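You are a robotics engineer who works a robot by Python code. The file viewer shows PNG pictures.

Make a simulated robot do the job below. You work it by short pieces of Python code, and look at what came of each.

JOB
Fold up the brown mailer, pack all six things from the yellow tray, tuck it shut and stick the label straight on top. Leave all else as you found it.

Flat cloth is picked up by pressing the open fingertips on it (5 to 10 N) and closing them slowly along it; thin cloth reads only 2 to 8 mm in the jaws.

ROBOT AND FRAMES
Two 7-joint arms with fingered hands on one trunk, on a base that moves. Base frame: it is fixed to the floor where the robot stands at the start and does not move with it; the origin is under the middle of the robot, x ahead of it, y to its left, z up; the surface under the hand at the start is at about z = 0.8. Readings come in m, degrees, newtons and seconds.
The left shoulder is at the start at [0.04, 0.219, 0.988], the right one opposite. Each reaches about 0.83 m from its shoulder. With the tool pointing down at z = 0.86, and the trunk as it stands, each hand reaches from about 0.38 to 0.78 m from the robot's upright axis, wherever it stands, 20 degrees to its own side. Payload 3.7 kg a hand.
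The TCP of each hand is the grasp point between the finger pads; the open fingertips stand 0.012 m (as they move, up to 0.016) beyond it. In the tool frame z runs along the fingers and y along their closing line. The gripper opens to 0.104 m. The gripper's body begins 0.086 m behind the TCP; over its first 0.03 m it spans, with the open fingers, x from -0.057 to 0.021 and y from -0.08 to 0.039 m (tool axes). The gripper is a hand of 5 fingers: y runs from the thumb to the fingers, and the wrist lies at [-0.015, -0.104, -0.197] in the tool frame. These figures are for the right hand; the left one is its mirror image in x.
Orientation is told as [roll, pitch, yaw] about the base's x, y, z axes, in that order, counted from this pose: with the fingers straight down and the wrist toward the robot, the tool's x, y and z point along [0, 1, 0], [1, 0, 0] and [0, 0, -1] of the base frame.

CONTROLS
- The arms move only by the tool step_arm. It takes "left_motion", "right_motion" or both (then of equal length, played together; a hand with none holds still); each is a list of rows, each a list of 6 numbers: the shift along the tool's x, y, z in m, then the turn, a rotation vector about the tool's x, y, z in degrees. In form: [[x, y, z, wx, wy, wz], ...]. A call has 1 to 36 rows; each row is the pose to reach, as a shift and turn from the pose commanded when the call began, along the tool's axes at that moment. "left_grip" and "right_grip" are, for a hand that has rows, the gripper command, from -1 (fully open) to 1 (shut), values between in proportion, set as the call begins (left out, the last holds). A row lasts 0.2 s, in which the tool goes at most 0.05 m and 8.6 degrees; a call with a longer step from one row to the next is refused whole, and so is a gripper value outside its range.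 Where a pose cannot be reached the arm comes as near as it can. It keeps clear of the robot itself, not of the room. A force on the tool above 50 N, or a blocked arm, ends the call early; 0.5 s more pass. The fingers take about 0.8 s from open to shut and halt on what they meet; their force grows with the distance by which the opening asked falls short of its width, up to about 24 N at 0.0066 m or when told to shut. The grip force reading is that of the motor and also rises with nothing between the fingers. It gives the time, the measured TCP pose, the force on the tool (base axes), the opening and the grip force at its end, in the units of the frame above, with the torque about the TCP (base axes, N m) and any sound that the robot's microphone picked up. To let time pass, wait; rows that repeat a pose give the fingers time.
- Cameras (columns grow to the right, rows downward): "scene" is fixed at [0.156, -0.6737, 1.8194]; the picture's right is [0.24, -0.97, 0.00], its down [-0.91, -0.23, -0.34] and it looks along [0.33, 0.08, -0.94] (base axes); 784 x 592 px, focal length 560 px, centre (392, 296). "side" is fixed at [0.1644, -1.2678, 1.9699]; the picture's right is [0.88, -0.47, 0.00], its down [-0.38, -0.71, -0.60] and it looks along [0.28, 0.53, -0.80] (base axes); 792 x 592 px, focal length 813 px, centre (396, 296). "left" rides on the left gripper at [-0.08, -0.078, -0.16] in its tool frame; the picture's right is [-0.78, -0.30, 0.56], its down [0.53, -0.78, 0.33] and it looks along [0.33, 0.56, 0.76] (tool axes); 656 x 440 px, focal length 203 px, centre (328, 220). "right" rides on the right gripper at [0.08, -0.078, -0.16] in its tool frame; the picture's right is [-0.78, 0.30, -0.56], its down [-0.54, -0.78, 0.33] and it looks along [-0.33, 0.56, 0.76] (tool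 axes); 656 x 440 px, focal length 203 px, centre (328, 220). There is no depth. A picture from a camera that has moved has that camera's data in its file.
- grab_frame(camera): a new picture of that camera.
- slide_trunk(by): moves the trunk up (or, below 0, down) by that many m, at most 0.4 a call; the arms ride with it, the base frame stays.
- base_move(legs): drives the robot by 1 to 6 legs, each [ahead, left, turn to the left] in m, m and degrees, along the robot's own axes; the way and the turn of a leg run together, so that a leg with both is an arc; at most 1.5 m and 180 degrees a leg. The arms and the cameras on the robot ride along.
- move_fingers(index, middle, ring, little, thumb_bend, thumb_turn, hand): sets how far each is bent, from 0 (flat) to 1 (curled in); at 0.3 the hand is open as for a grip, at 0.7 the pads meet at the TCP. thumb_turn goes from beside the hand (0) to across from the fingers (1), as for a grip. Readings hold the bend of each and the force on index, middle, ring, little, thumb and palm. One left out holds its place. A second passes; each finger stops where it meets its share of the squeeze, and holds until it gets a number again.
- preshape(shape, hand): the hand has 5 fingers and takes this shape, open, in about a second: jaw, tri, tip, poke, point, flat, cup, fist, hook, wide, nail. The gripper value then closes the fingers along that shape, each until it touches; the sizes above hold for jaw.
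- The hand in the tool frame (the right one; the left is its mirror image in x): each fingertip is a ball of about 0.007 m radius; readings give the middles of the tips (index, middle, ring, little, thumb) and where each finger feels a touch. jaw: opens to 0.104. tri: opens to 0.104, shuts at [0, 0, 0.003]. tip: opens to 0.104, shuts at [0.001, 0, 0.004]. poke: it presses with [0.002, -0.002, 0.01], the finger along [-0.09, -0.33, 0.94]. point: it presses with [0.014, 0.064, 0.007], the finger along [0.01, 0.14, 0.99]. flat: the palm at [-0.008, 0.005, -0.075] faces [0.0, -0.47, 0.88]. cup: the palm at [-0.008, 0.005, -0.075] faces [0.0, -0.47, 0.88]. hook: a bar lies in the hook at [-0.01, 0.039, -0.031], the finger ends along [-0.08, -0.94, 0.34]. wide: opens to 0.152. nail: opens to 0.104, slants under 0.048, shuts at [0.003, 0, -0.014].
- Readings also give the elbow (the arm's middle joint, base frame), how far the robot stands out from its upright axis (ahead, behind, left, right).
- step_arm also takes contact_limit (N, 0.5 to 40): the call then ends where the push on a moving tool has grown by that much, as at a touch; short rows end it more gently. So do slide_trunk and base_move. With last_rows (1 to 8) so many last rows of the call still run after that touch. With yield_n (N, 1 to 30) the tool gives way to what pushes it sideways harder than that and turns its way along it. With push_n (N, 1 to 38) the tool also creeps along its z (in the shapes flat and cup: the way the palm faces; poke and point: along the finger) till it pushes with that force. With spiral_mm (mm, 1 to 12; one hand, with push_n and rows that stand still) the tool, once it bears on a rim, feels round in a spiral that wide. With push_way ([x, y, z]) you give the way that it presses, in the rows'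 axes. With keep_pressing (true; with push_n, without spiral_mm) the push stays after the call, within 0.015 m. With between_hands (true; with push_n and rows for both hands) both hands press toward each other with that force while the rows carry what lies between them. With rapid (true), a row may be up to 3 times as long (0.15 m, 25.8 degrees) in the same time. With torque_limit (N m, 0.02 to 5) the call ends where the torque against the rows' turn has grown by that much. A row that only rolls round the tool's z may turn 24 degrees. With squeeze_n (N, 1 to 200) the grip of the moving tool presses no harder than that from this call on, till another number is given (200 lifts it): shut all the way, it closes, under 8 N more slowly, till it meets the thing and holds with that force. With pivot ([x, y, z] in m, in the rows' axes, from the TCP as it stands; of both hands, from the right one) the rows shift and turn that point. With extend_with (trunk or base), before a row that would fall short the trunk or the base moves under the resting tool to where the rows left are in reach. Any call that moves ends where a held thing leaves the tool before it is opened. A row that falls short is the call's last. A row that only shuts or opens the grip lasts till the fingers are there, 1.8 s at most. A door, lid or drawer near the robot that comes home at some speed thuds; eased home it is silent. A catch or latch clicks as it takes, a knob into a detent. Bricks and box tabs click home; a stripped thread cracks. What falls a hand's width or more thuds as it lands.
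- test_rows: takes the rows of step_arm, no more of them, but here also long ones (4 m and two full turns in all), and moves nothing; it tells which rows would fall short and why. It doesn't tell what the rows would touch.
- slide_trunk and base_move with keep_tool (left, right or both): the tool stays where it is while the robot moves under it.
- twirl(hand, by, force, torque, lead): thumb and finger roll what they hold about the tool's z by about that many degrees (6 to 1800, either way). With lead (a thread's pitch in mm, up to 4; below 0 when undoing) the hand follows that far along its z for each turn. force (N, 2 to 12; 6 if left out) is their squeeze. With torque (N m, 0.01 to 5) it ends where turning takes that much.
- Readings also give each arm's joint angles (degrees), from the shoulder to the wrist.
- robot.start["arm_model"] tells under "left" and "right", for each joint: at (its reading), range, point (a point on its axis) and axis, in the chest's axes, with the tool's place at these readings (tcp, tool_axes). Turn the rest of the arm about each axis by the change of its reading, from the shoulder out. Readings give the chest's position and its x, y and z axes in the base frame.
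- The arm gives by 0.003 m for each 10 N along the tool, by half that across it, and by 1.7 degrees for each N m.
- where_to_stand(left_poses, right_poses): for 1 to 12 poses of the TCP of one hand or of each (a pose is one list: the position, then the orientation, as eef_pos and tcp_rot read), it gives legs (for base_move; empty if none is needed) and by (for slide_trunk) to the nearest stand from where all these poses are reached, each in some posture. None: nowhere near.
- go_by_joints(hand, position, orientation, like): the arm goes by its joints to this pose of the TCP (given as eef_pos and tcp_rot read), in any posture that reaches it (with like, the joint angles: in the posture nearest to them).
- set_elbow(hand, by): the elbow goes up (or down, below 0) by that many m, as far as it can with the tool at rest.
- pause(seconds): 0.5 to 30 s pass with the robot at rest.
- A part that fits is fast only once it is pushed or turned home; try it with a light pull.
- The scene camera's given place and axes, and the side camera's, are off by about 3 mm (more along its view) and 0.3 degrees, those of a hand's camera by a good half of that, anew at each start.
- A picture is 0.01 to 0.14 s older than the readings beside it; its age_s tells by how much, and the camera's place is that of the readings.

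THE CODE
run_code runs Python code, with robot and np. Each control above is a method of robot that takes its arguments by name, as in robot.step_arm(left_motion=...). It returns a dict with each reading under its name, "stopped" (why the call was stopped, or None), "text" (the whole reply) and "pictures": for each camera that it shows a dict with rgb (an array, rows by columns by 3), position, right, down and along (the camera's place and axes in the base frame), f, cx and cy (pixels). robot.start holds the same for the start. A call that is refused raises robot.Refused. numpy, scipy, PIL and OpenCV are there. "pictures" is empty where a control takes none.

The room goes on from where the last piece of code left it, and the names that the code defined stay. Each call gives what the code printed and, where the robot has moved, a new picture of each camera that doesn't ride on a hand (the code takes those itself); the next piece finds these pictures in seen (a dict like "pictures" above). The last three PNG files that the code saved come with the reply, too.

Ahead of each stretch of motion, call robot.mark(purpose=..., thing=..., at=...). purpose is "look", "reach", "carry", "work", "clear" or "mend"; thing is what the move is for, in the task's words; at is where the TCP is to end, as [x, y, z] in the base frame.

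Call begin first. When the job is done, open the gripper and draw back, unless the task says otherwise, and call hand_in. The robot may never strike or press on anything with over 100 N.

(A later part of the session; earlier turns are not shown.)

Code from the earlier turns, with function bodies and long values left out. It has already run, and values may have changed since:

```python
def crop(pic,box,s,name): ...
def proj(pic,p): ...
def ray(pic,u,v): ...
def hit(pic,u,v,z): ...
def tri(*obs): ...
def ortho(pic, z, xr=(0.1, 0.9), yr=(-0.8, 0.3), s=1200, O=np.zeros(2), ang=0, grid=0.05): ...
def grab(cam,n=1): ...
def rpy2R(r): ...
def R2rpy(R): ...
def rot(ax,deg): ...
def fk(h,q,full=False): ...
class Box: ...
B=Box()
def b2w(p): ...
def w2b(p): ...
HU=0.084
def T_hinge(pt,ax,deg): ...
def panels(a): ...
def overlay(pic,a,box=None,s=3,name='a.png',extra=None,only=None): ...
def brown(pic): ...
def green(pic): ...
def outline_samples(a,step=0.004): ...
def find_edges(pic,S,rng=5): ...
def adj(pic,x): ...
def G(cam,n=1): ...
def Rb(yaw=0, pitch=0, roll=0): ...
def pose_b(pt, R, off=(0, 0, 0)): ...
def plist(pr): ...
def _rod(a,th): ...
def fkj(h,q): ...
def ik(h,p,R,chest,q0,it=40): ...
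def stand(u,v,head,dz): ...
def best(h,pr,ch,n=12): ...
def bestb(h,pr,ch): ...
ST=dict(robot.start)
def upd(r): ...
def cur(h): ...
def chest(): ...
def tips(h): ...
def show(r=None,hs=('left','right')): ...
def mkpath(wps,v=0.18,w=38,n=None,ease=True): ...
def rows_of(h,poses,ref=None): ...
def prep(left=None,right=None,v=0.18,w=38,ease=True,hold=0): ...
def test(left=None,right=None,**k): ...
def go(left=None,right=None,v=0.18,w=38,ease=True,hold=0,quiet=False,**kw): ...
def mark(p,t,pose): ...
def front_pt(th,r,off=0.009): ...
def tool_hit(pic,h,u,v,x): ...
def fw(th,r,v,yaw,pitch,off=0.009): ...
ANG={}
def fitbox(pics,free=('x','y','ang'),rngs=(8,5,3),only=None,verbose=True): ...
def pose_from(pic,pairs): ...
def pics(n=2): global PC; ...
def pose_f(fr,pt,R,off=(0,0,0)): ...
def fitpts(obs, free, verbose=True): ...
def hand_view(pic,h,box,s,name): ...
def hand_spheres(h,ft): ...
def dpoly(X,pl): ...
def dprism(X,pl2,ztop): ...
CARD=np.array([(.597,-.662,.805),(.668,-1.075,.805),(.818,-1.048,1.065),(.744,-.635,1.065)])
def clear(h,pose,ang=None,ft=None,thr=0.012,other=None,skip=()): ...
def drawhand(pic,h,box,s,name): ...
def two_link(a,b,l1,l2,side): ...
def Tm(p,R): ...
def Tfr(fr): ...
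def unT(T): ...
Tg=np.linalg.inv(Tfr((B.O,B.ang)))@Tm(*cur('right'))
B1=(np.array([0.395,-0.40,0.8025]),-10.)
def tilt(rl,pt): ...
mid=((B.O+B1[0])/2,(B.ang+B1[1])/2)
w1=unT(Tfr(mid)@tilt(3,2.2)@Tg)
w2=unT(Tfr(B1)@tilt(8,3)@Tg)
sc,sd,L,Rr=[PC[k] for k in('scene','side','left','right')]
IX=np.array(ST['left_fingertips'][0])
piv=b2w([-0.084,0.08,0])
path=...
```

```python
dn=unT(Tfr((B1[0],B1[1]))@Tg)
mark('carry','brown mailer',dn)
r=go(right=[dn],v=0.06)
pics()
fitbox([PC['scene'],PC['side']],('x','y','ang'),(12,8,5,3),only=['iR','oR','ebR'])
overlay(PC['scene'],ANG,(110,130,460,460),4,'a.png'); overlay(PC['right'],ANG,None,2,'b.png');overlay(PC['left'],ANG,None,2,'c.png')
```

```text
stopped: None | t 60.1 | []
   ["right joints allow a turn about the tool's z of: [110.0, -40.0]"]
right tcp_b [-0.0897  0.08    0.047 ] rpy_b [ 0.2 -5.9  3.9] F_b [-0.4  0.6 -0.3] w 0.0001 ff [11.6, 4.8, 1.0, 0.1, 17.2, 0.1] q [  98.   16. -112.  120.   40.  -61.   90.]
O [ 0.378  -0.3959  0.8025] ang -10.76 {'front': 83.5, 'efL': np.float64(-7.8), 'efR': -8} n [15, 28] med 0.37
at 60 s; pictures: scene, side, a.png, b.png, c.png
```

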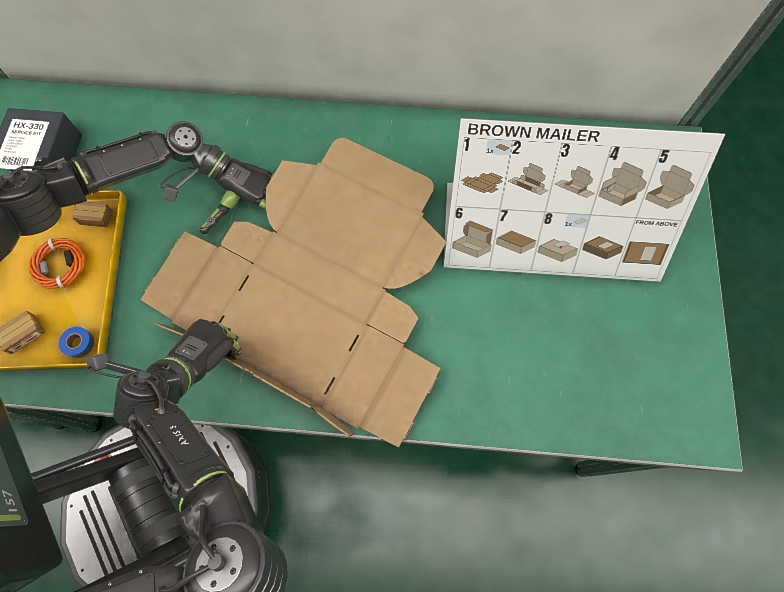

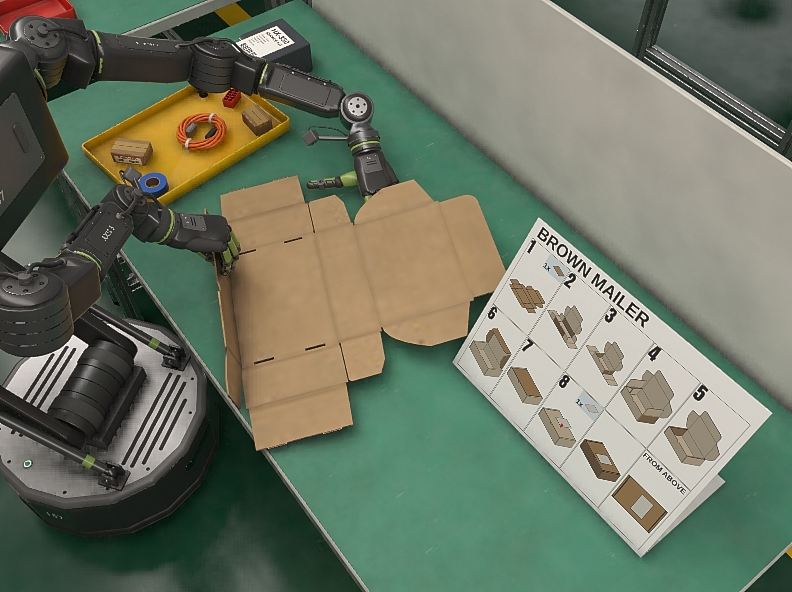

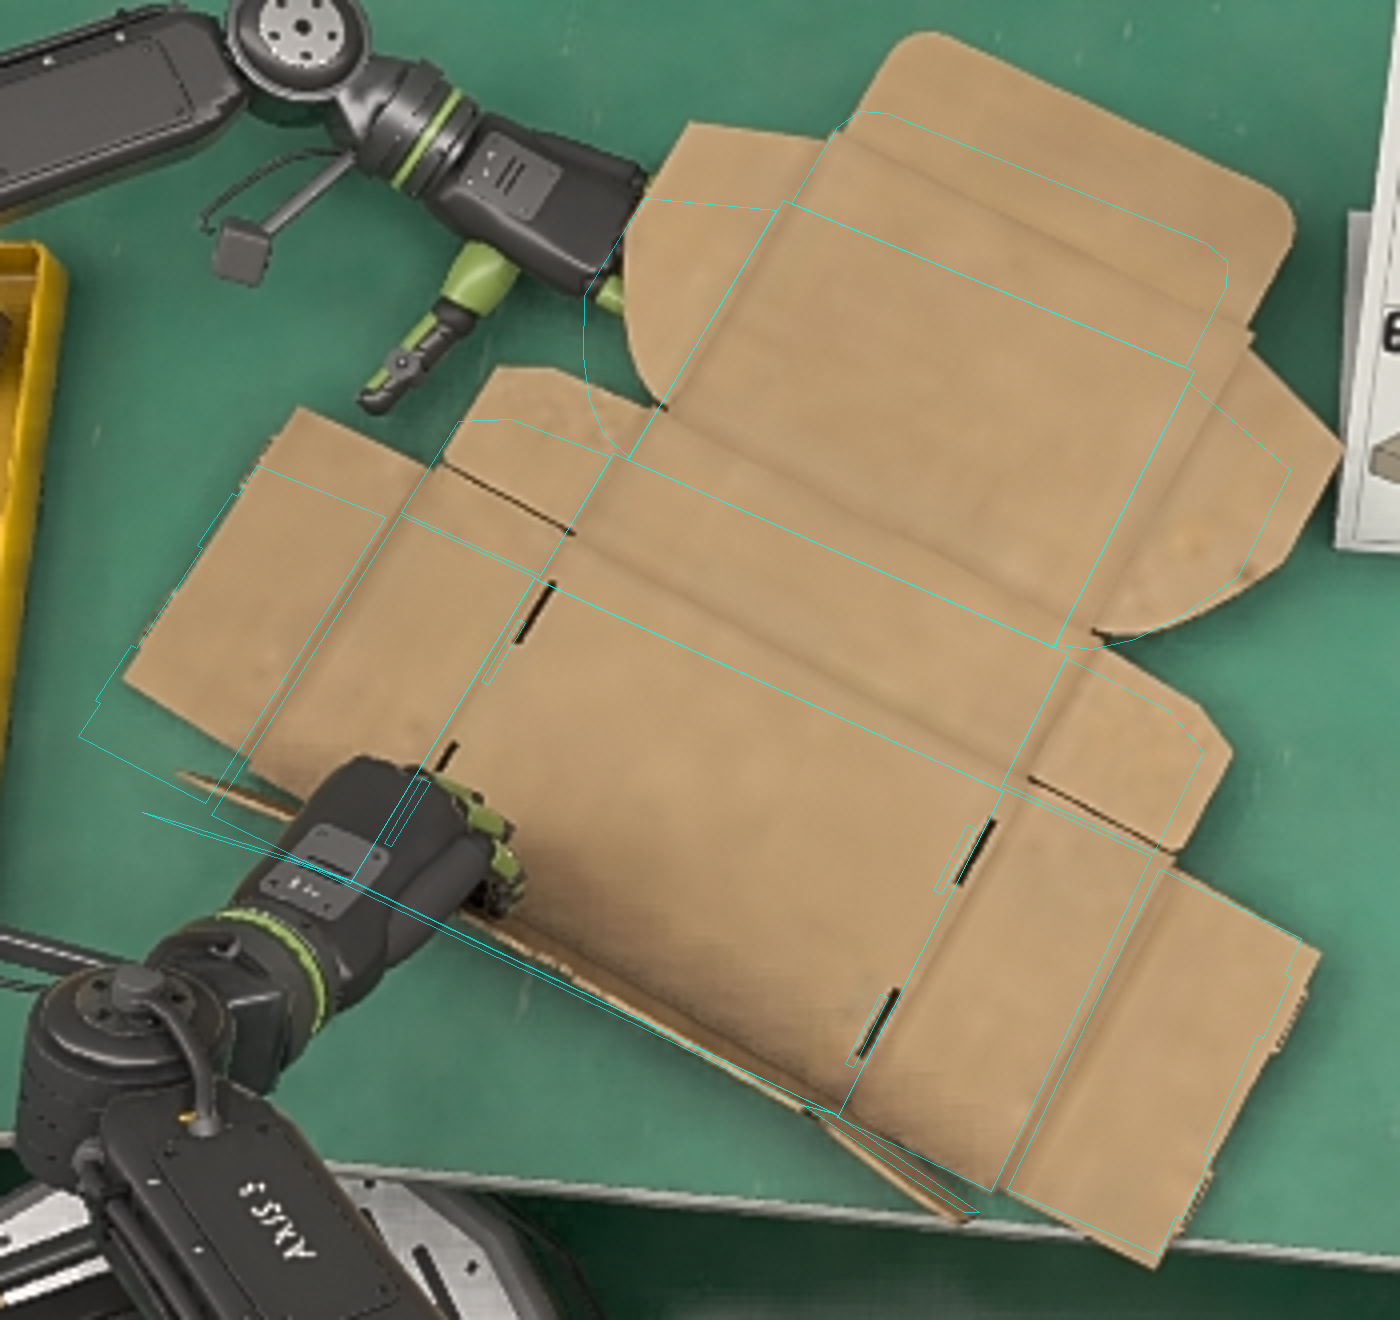

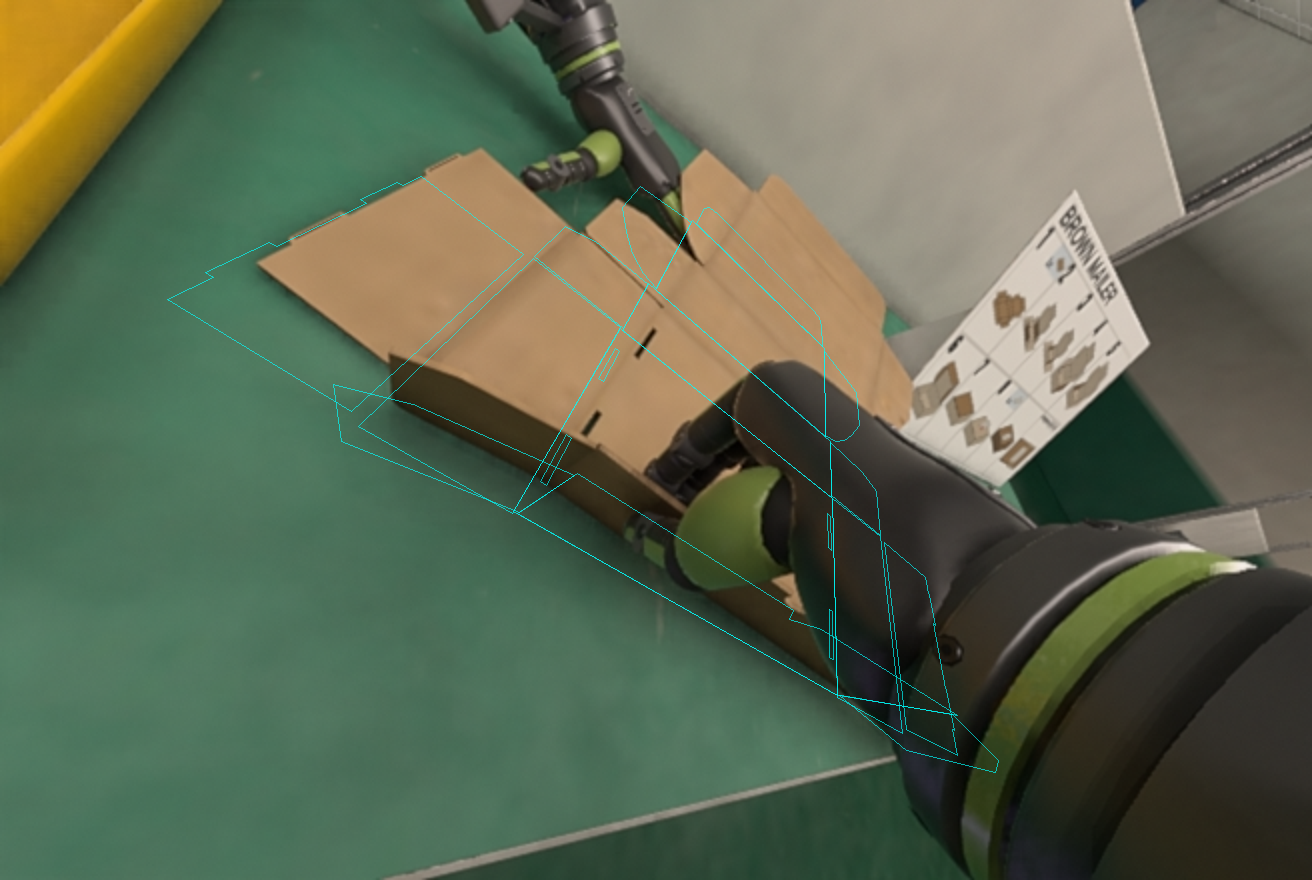

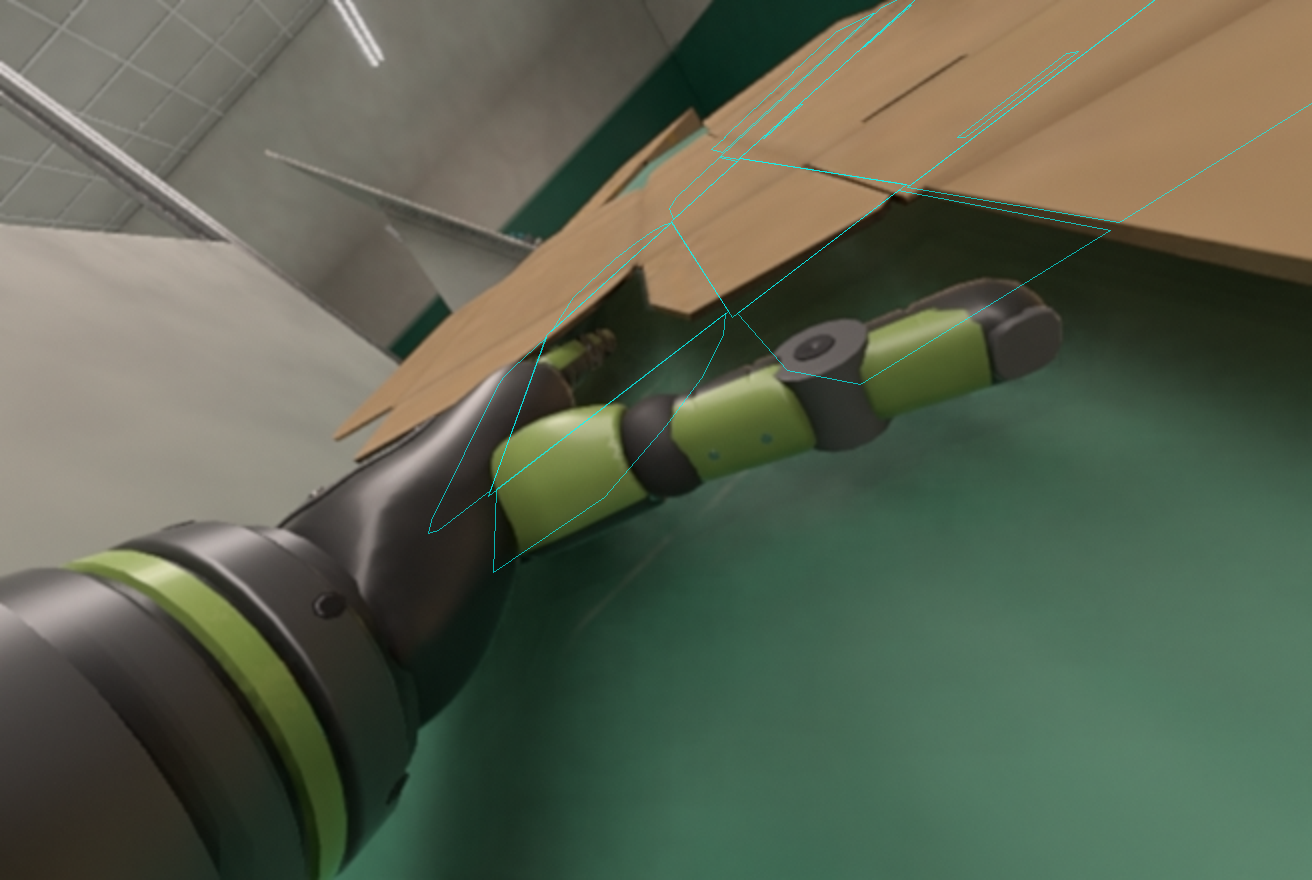

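```python
sc,sd,L,Rr=[PC[k] for k in('scene','side','left','right')]
pose_from(sc,[((-0.0785,-0.284),(399.2,447.5)),((-0.0785,0.284),(140.7,299.5))]); print(B.O,B.ang)
crop(sc,(400,200,480,290),10,'a.png'); crop(sd,(420,280,500,380),10,'b.png')
for n,o in[('dustL far',[(sc,282.2,160.7),(sd,415,180),(Rr,353,75)]),('earL',[(sc,234.5,221.7),(sd,336,195),(L,345,157),(Rr,309,99.5)]),('R side b',[(sc,440.3,368.7),(sd,353,425)]),('R dust',[(sc,445.7,242.5),(sd,467.5,337)]),('R dust2',[(sc,431,271),(sd,437,346)])]:
    p,e=tri(*o); print(n,np.round(p,4),np.round(w2b(p),4),e,'card dist',dpoly(p[None],CARD))
print(w2b(CARD))
```

```text
[ 0.39015629 -0.40602124  0.8025    ] -14.744362741750056
dustL far [ 0.7154 -0.3041  0.8652] [0.2886 0.1813 0.0627] [array([ 1.1, -0.2]), array([-0.8, -0.1]), array([-0.4, -0.3])] card dist [0.35374243]
earL [ 0.5759 -0.245   0.8372] [0.1387 0.203  0.0347] [array([ 0.5, -0.4]), array([-0.5, -0.2]), array([0.8, 0.4]), array([0.1, 0. ])] card dist [0.41509186]
R side b [ 0.3915 -0.6995  0.8256] [ 0.076  -0.2835  0.0231] [array([-0. ,  0.1]), array([ 0., -0.])] card dist [0.20992984]
R dust [ 0.6249 -0.6553  0.854 ] [ 0.2905 -0.1814  0.0515] [array([-0., -0.]), array([0., 0.])] card dist [0.00150169]
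R dust2 [ 0.5722 -0.6405  0.839 ] [ 0.2357 -0.1804  0.0365] [array([ 0.3, -2.3]), array([-2.1,  1.7])] card dist [0.04333205]
[[ 0.26518088 -0.1949065   0.0025    ]
 [ 0.43895423 -0.57623683  0.0025    ]
 [ 0.57714319 -0.5119499   0.2625    ]
 [ 0.40046863 -0.13138308  0.2625    ]]
at 60 s; pictures: a.png, b.png
```

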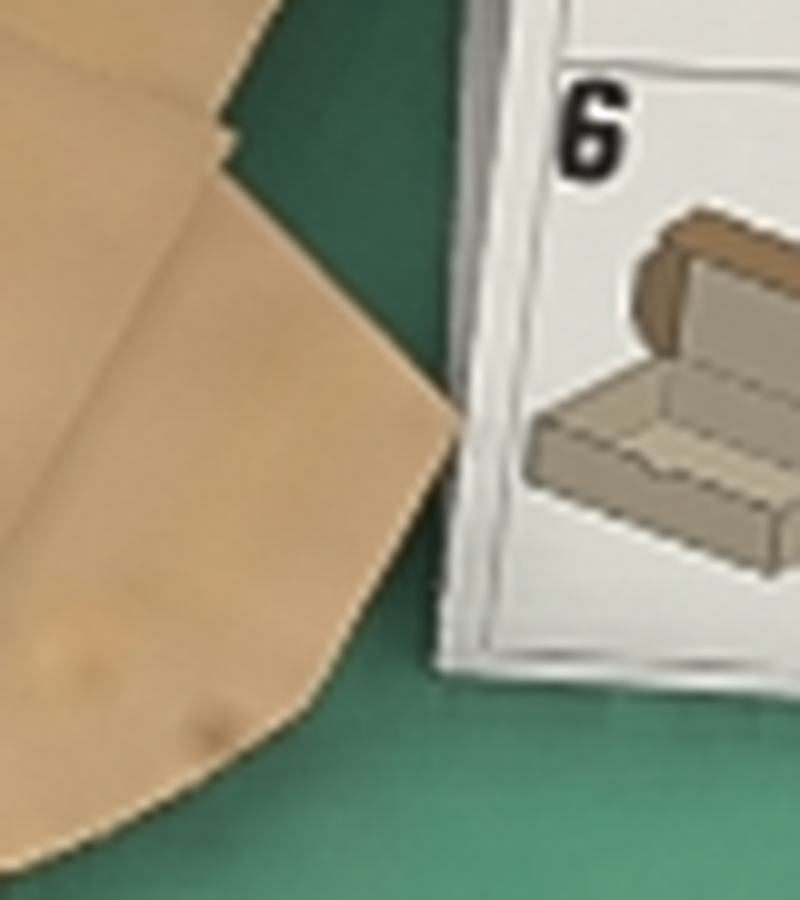

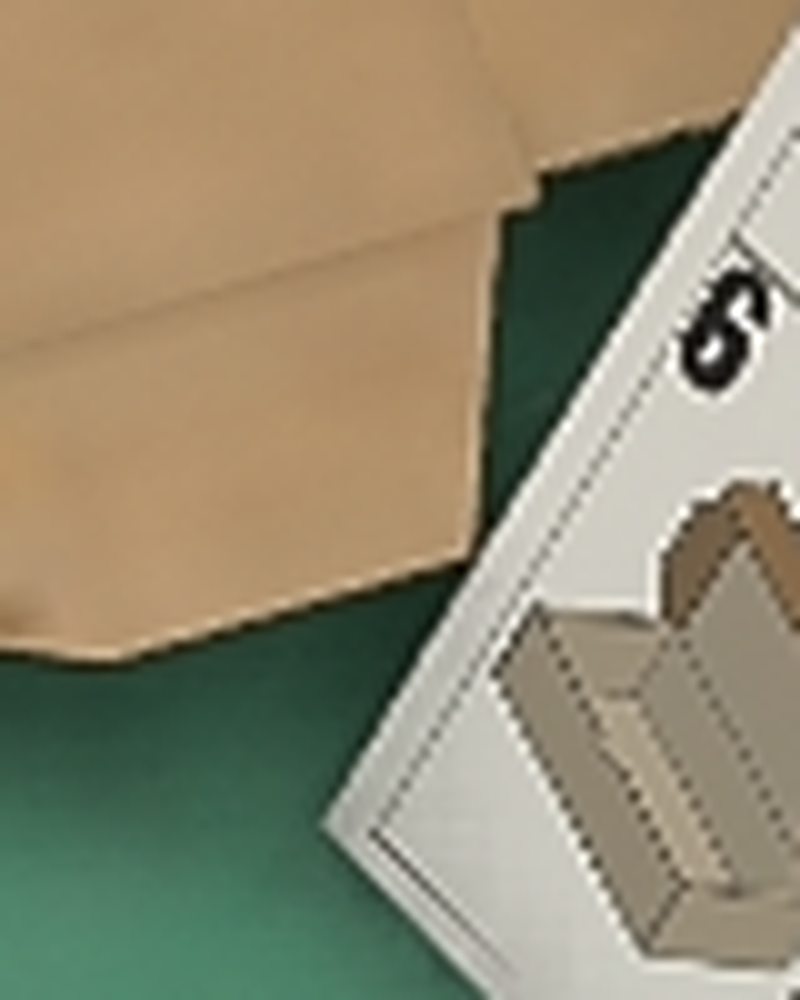

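```python
dv=rot('z',B.ang)@np.array([-0.003,0.02,0])
pl,Rl=cur('left'); pr_,Rr_=cur('right')
mark('carry','brown mailer',pr_+dv)
r=go(left=[(pl+dv,Rl)],right=[(pr_+dv,Rr_)],v=0.04); B.O=B.O+dv
pin=pose_b((-0.086,0.097,0.012),Rb(1,0))
print(clear('right',pin,ANG,ft=robot.start['right_fingertips']))
mark('work','brown mailer',pin)
r=go(right=[pose_b((-0.089,0.088,0.043),Rb(2,-3)),pose_b((-0.087,0.095,0.03),Rb(1,0))],v=0.03,right_grip=-1,squeeze_n=200)
pics(1); overlay(PC['right'],ANG,None,2,'b.png');overlay(PC['left'],ANG,None,2,'c.png')
```

```text
stopped: None | t 61.8 | []
   ["left joints allow a turn about the tool's z of: [20.0, -40.0]", "right joints allow a turn about the tool's z of: [110.0, -150.0]"]
left tcp_b [ 0.2051  0.2035 -0.0446] rpy_b [ -0.1 -21.8 -86.4] F_b [ 0.1  0.7 -0.3] w 0.1687 ff [0.0, 0.8, 0.0, 0.0, 0.0, 0.1] q [ 56.  45. -61.  45. 132. -58. -88.]
right tcp_b [-0.0971  0.1008  0.0459] rpy_b [ 0.2 -5.9  5.6] F_b [ 1.1 -0.6  1. ] w 0.0001 ff [11.6, 4.8, 1.1, 0.0, 17.0, 0.1] q [  97.   13. -111.  120.   40.  -64.   92.]
table:{'middletip': 4, 'indextip': 4, 'thumbtip': 6} base:{'middletip': -1, 'indextip': 0, 'ringtip': 3} front:{'thumb': 3}
stopped: None | t 63.5 | []
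   ["right joints allow a turn about the tool's z of: [110.0, -40.0]"]
right tcp_b [-0.087   0.0948  0.0313] rpy_b [0.1 0.3 1.1] F_b [ 0.4  0.2 -0.1] w 0.1029 ff [0.0, 0.1, 0.0, 0.1, 0.0, 0.0] q [  97.    7. -110.  113.   49.  -65.   91.]
at 63 s; pictures: scene, side, b.png, c.png
```

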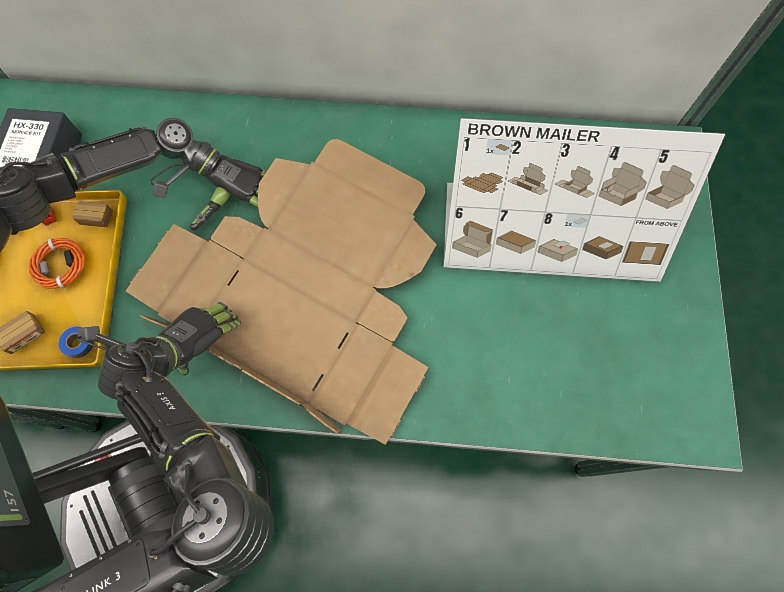

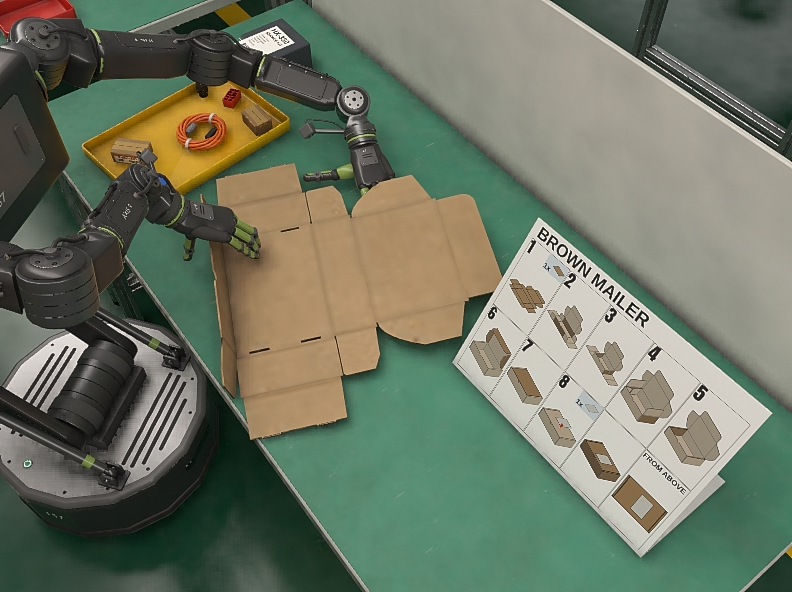

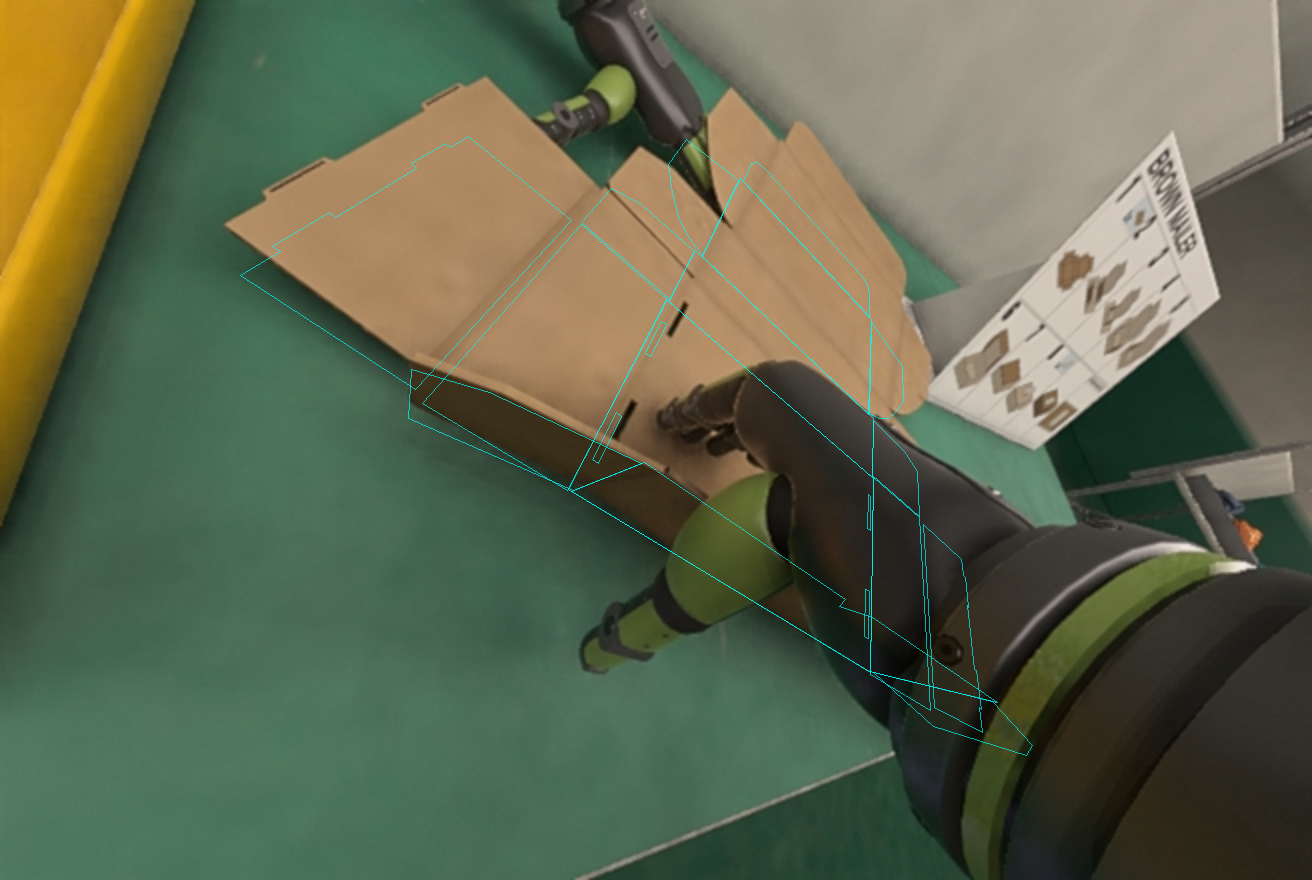

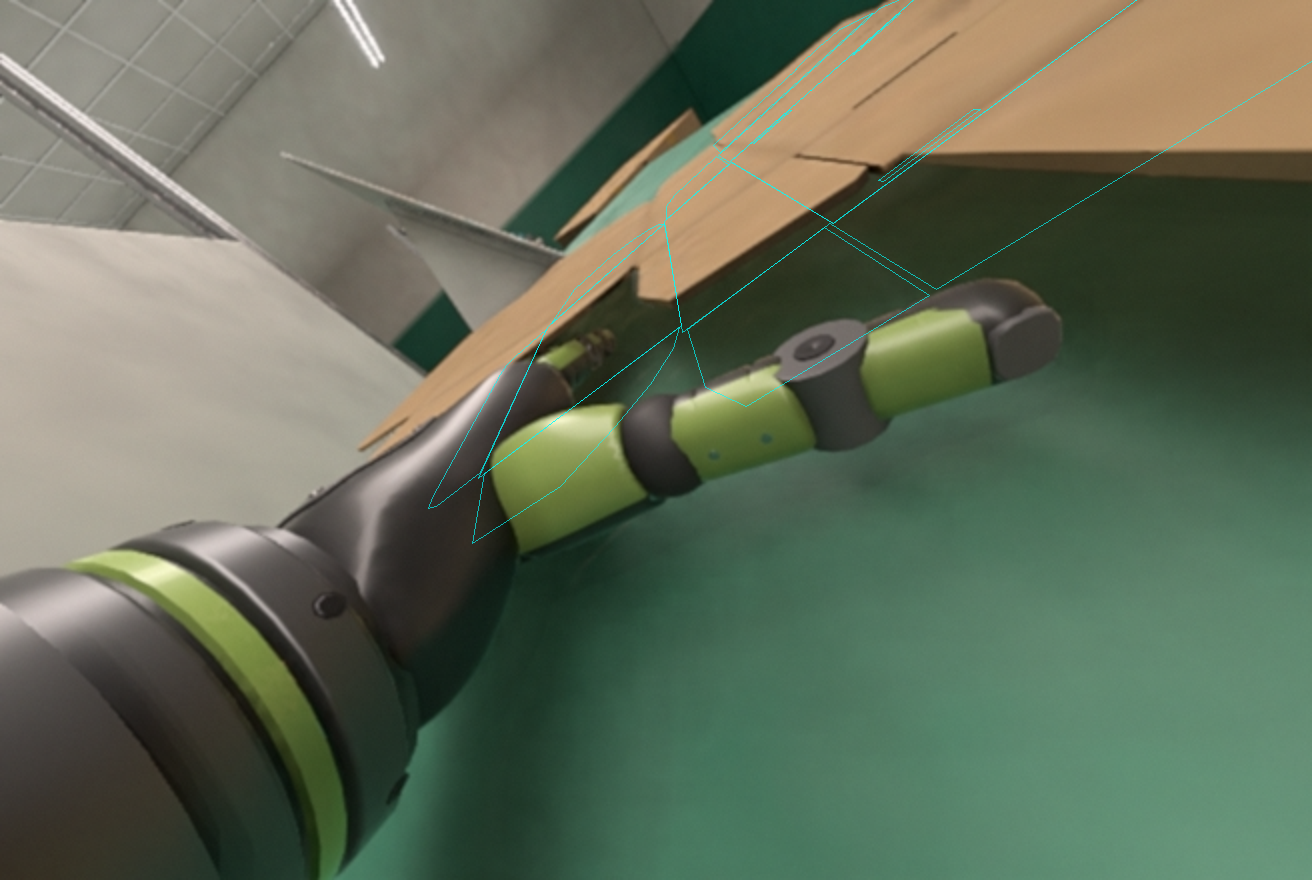

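```python
pin=pose_b((-0.085,0.09,0.014),Rb(1,0.5))
r=go(right=[pin],v=0.025)
r=go(right=[cur('right')],hold=3,push_n=16,keep_pressing=True); print(ST['right_touch']); show(hs=('left',))
pics(); ANG.update(back=14,lid=0,dL=10)
fitbox(PC.values(),('x','y','ang'),(10,6,4,3),only=['iR','oR','iL','oL'])
fitbox(PC.values(),('back','lid','dL','front'),(10,6,4,3))
overlay(PC['scene'],ANG,(110,130,460,460),4,'a.png'); overlay(PC['right'],ANG,None,2,'b.png');overlay(PC['left'],ANG,None,2,'c.png'); print(tips('left'),tips('right'))
```

```text
stopped: None | t 64.9 | []
   ["right joints allow a turn about the tool's z of: [110.0, -40.0]"]
right tcp_b [-0.0849  0.0912  0.0153] rpy_b [-0.1 -0.3  1. ] F_b [-1.4  1.5  5.6] w 0.1021 ff [0.1, 5.8, 0.0, 0.0, 0.1, 0.1] q [  95.    7. -111.  112.   46.  -65.   92.]
stopped: None | t 66.3 | [('left_mean force', [-0.27, 0.12, -3.12]), ('right_mean force', [-2.16, 3.03, 11.09])]
   ["right joints allow a turn about the tool's z of: [110.0, -40.0]"]
right tcp_b [-0.0835  0.0907  0.0102] rpy_b [ 0.  -1.3  1.1] F_b [-3.9  2.  13.8] w 0.1024 ff [0.0, 13.8, 0.0, 0.0, 0.0, 0.0] q [  94.    7. -112.  112.   43.  -65.   92.]
[None, [-0.0091, 0.0613, 0.0109], None, None, None]
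left tcp_b [ 0.2076  0.182  -0.0467] rpy_b [ -0.1 -21.7 -86.6] F_b [ 0.3 -0.2 -4.1] w 0.1683 ff [3.1, 0.0, 0.1, 0.0, 0.0, 0.1] q [ 57.  46. -64.  45. 135. -58. -88.]
O [ 0.3925 -0.3849  0.8025] ang -15.63 {'front': 83.5, 'efL': np.float64(-7.8), 'efR': -8, 'back': 14, 'lid': 0, 'dL': 10} n [118, 107, 12, 34] med 0.17
Traceback (most recent call last):
  File "code37", line 7, in <module>
    fitbox(PC.values(),('back','lid','dL','front'),(10,6,4,3))
    ~~~~~~^^^^^^^^^^^^^^^^^^^^^^^^^^^^^^^^^^^^^^^^^^^^^^^^^^^^
  File "code18", line 22, in fitbox
    s=least_squares(f,x0,loss='cauchy',f_scale=0.7,diff_step=None); put(s.x)
  File "code18", line 20, in f
    if E: o.append(((proj(pic,A[[e[3][1] for e in E]])-np.array([e[1] for e in E]))*np.array([e[2] for e in E])).sum(1))
                              ~^^^^^^^^^^^^^^^^^^^^^^
IndexError: index 1689 is out of bounds for axis 0 with size 1689
at 66 s; pictures: scene, side
```

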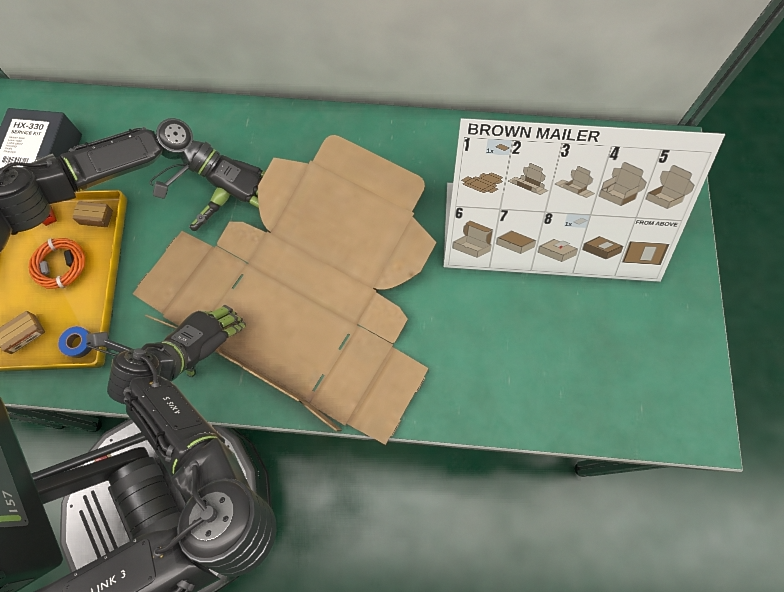

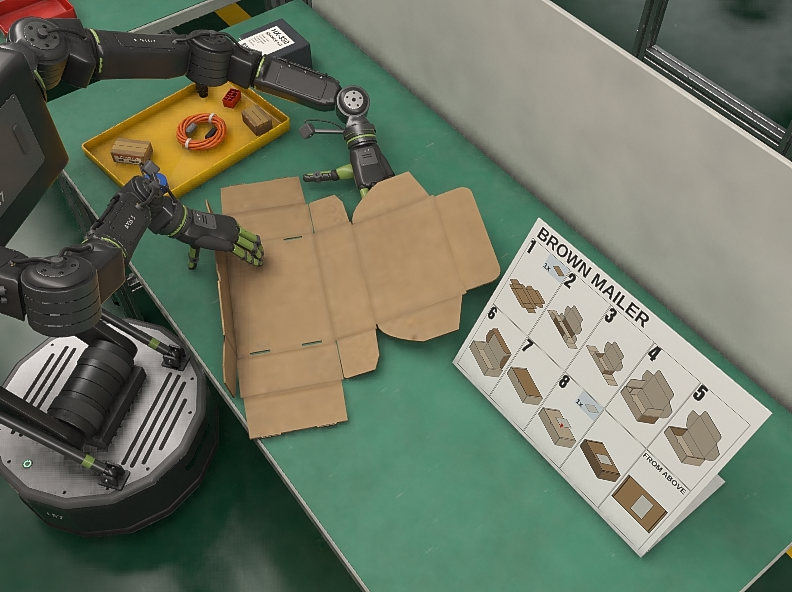

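```python
def outline_samples(a,step=0.004):
    S=[]
    for k,pl in panels(a).items():
        if k.startswith('slot'): continue
        c=pl.mean(0)
        for i in range(len(pl)):
            p,q=pl[i],pl[(i+1)%len(pl)]; L=round(float(np.linalg.norm(q-p)),6)
            if L<0.0151: continue
            t=(q-p)/L; n=(p-c)-t*((p-c)@t); n/=np.linalg.norm(n)
            for s in np.arange(0.005,L-0.00403,step): S.append((p+t*s,t,n,k))
    return S
ANG.update(back=14,lid=0,dL=10,front=83.5)
fitbox(PC.values(),('back','lid','dL','front'),(10,6,4,3))
fitbox(PC.values(),('x','y','ang','back','lid','dL','front'),(4,3))
overlay(PC['scene'],ANG,(110,130,460,460),4,'a.png'); overlay(PC['right'],ANG,None,2,'b.png');overlay(PC['left'],ANG,None,2,'c.png'); print(tips('left'),tips('right'),ST['left_touch'])
```

```text
O [ 0.3925 -0.3849  0.8025] ang -15.63 {'front': np.float64(80.4), 'efL': np.float64(-7.8), 'efR': -8, 'back': np.float64(13.5), 'lid': np.float64(2.8), 'dL': np.float64(14.2)} n [352, 341, 57, 78] med 0.21
O [ 0.3921 -0.3849  0.8025] ang -15.69 {'front': np.float64(80.8), 'efL': np.float64(-7.8), 'efR': -8, 'back': np.float64(13.5), 'lid': np.float64(2.9), 'dL': np.float64(13.8)} n [351, 335, 58, 83] med 0.21
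[[0.20045177 0.10480492 0.00914586]
 [0.22305899 0.09376506 0.01148363]
 [0.24346729 0.10498323 0.0121348 ]
 [0.26347285 0.13208864 0.01561676]
 [0.09246878 0.2521805  0.01999438]] [[-0.0279515   0.09594334  0.00888704]
 [-0.02574235  0.07971314  0.00822352]
 [-0.02478767  0.06253653  0.01143177]
 [-0.02766846  0.04792169  0.02955903]
 [-0.14464398  0.08527834  0.00773224]] [[-0.0127, 0.0521, -0.0712], None, None, None, None]
at 66 s; pictures: a.png, b.png, c.png
```

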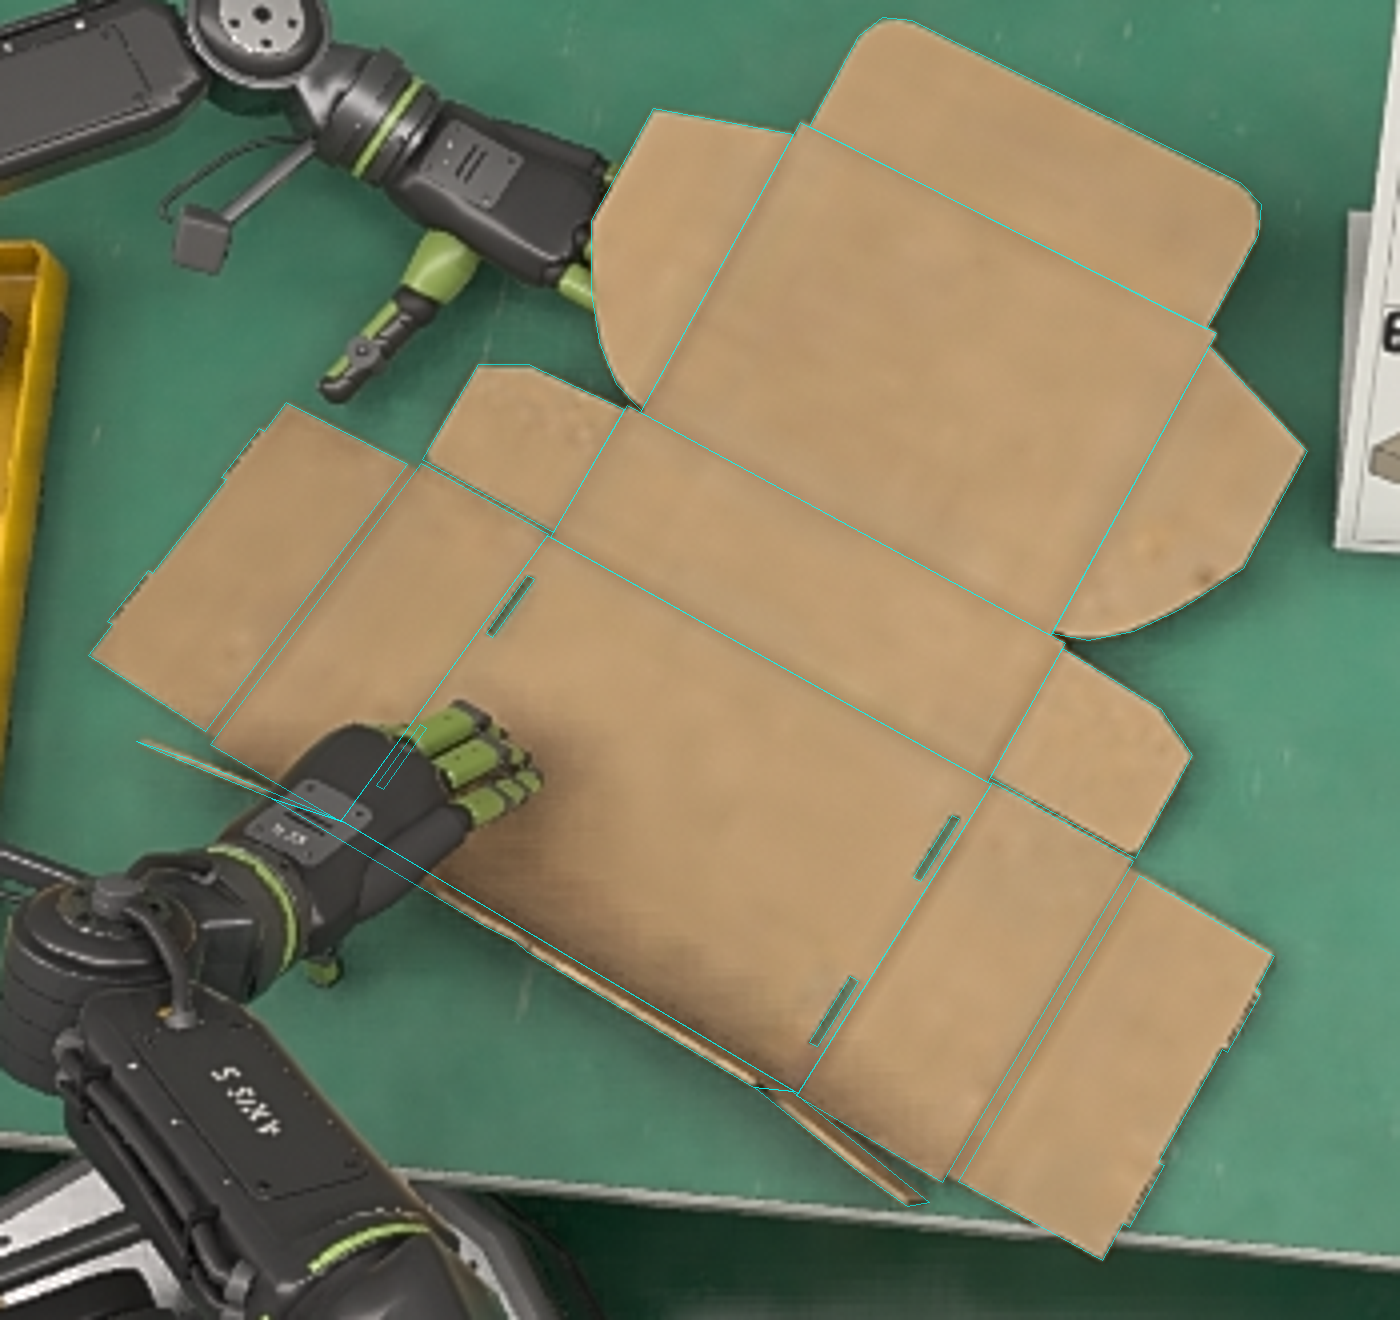

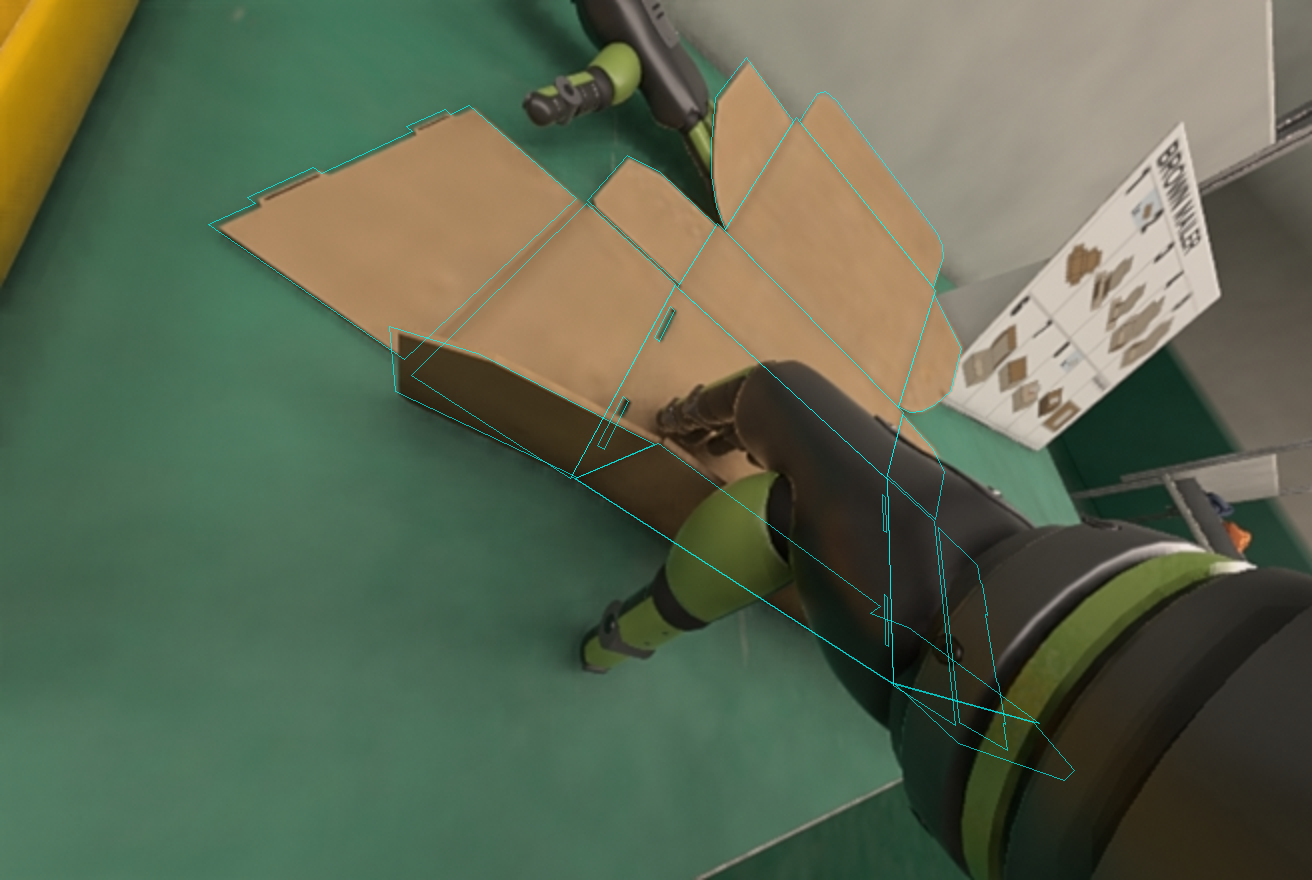

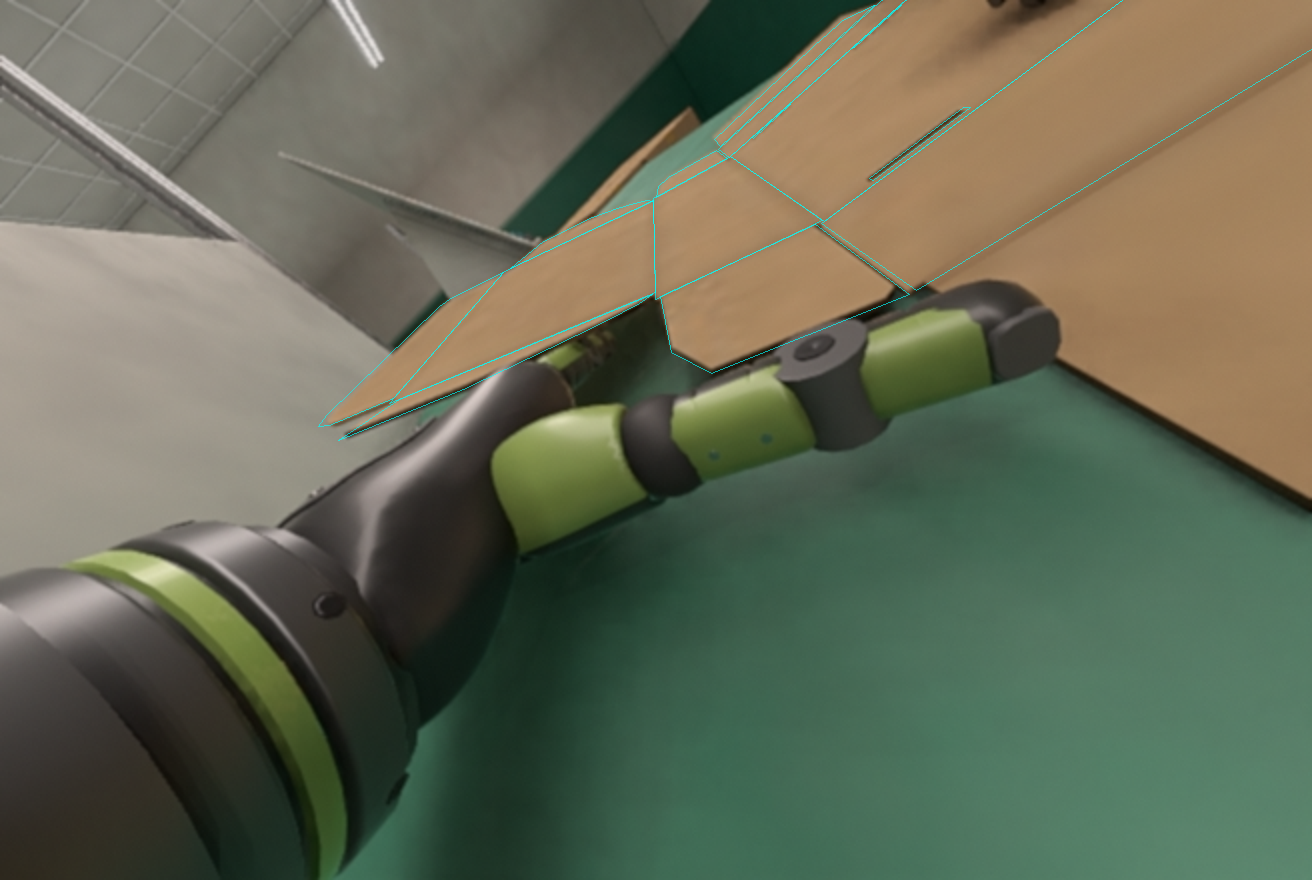

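```python
def back_pt(th,r,v,off=0.010):
    t=np.radians(th); return np.array([HU+r*np.cos(t)+off*np.sin(t),v,r*np.sin(t)-off*np.cos(t)])
BW=[(22,.112,.10,-89,-24),(35,.105,.095,-94,-24),(50,.09,.088,-99,-22),(70,.072,.082,-102,-18),(90,.064,.08,-102,-12),(115,.062,.08,-100,-6),(132,.062,.08,-97,-4),(146,.062,.08,-95,-3)]
arcB=[pose_b(back_pt(th,r,v),Rb(y,p),IX) for th,r,v,y,p in BW]
for (th,*_),q in zip(BW,arcB):
    a=dict(ANG,back=th,lid=2,dL=7); print(th,clear('left',q,a,other=(cur('right'),None),thr=0.008))
for th,l in[(120,0),(125,0),(130,0),(135,0),(140,-5),(140,-10),(146,-12),(146,-17),(146,-22)]:
    print(th,l,clear('right',cur('right'),dict(ANG,back=th,lid=l,dL=7),thr=0.008,skip=('table','base','front')))
test(left=arcB,v=0.06)
```

```text
22 lid:{'index': -3, 'middle': 1, 'indextip': 3} dL:{'index': -10, 'palm': -5, 'middle': -2}
35 lid:{'index': -4, 'indextip': 3, 'middle': 6} dL:{'index': -8, 'palm': -4, 'middle': 5}
50 lid:{'index': -3, 'indextip': 3} dL:{'palm': -4, 'index': -4}
70 back:{'index': 2, 'indextip': 2} lid:{'index': 1, 'indextip': 3} dL:{'index': 2, 'palm': 6}
90 back:{'indextip': 2, 'index': 3} lid:{'index': 4, 'indextip': 7}
115 back:{'indextip': 2, 'index': 7} lid:{'index': 8}
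132 back:{'indextip': 2}
146 back:{'indextip': 1}
120 0 
125 0 
130 0 
135 0 tuck:{'wrist': 6}
140 -5 tuck:{'wrist': 0}
140 -10 
146 -12 lid:{'palm': 6} tuck:{'wrist': -2, 'flange': 7}
146 -17 
146 -22 
17 rows: every row is in reach
left fingertips at the last pose, as now bent (base frame): [[0.451, -0.318, 0.846], [0.468, -0.336, 0.844], [0.491, -0.335, 0.847], [0.52, -0.322, 0.859], [0.412, -0.149, 0.905]]
at 66 s; pictures: scene, side
```

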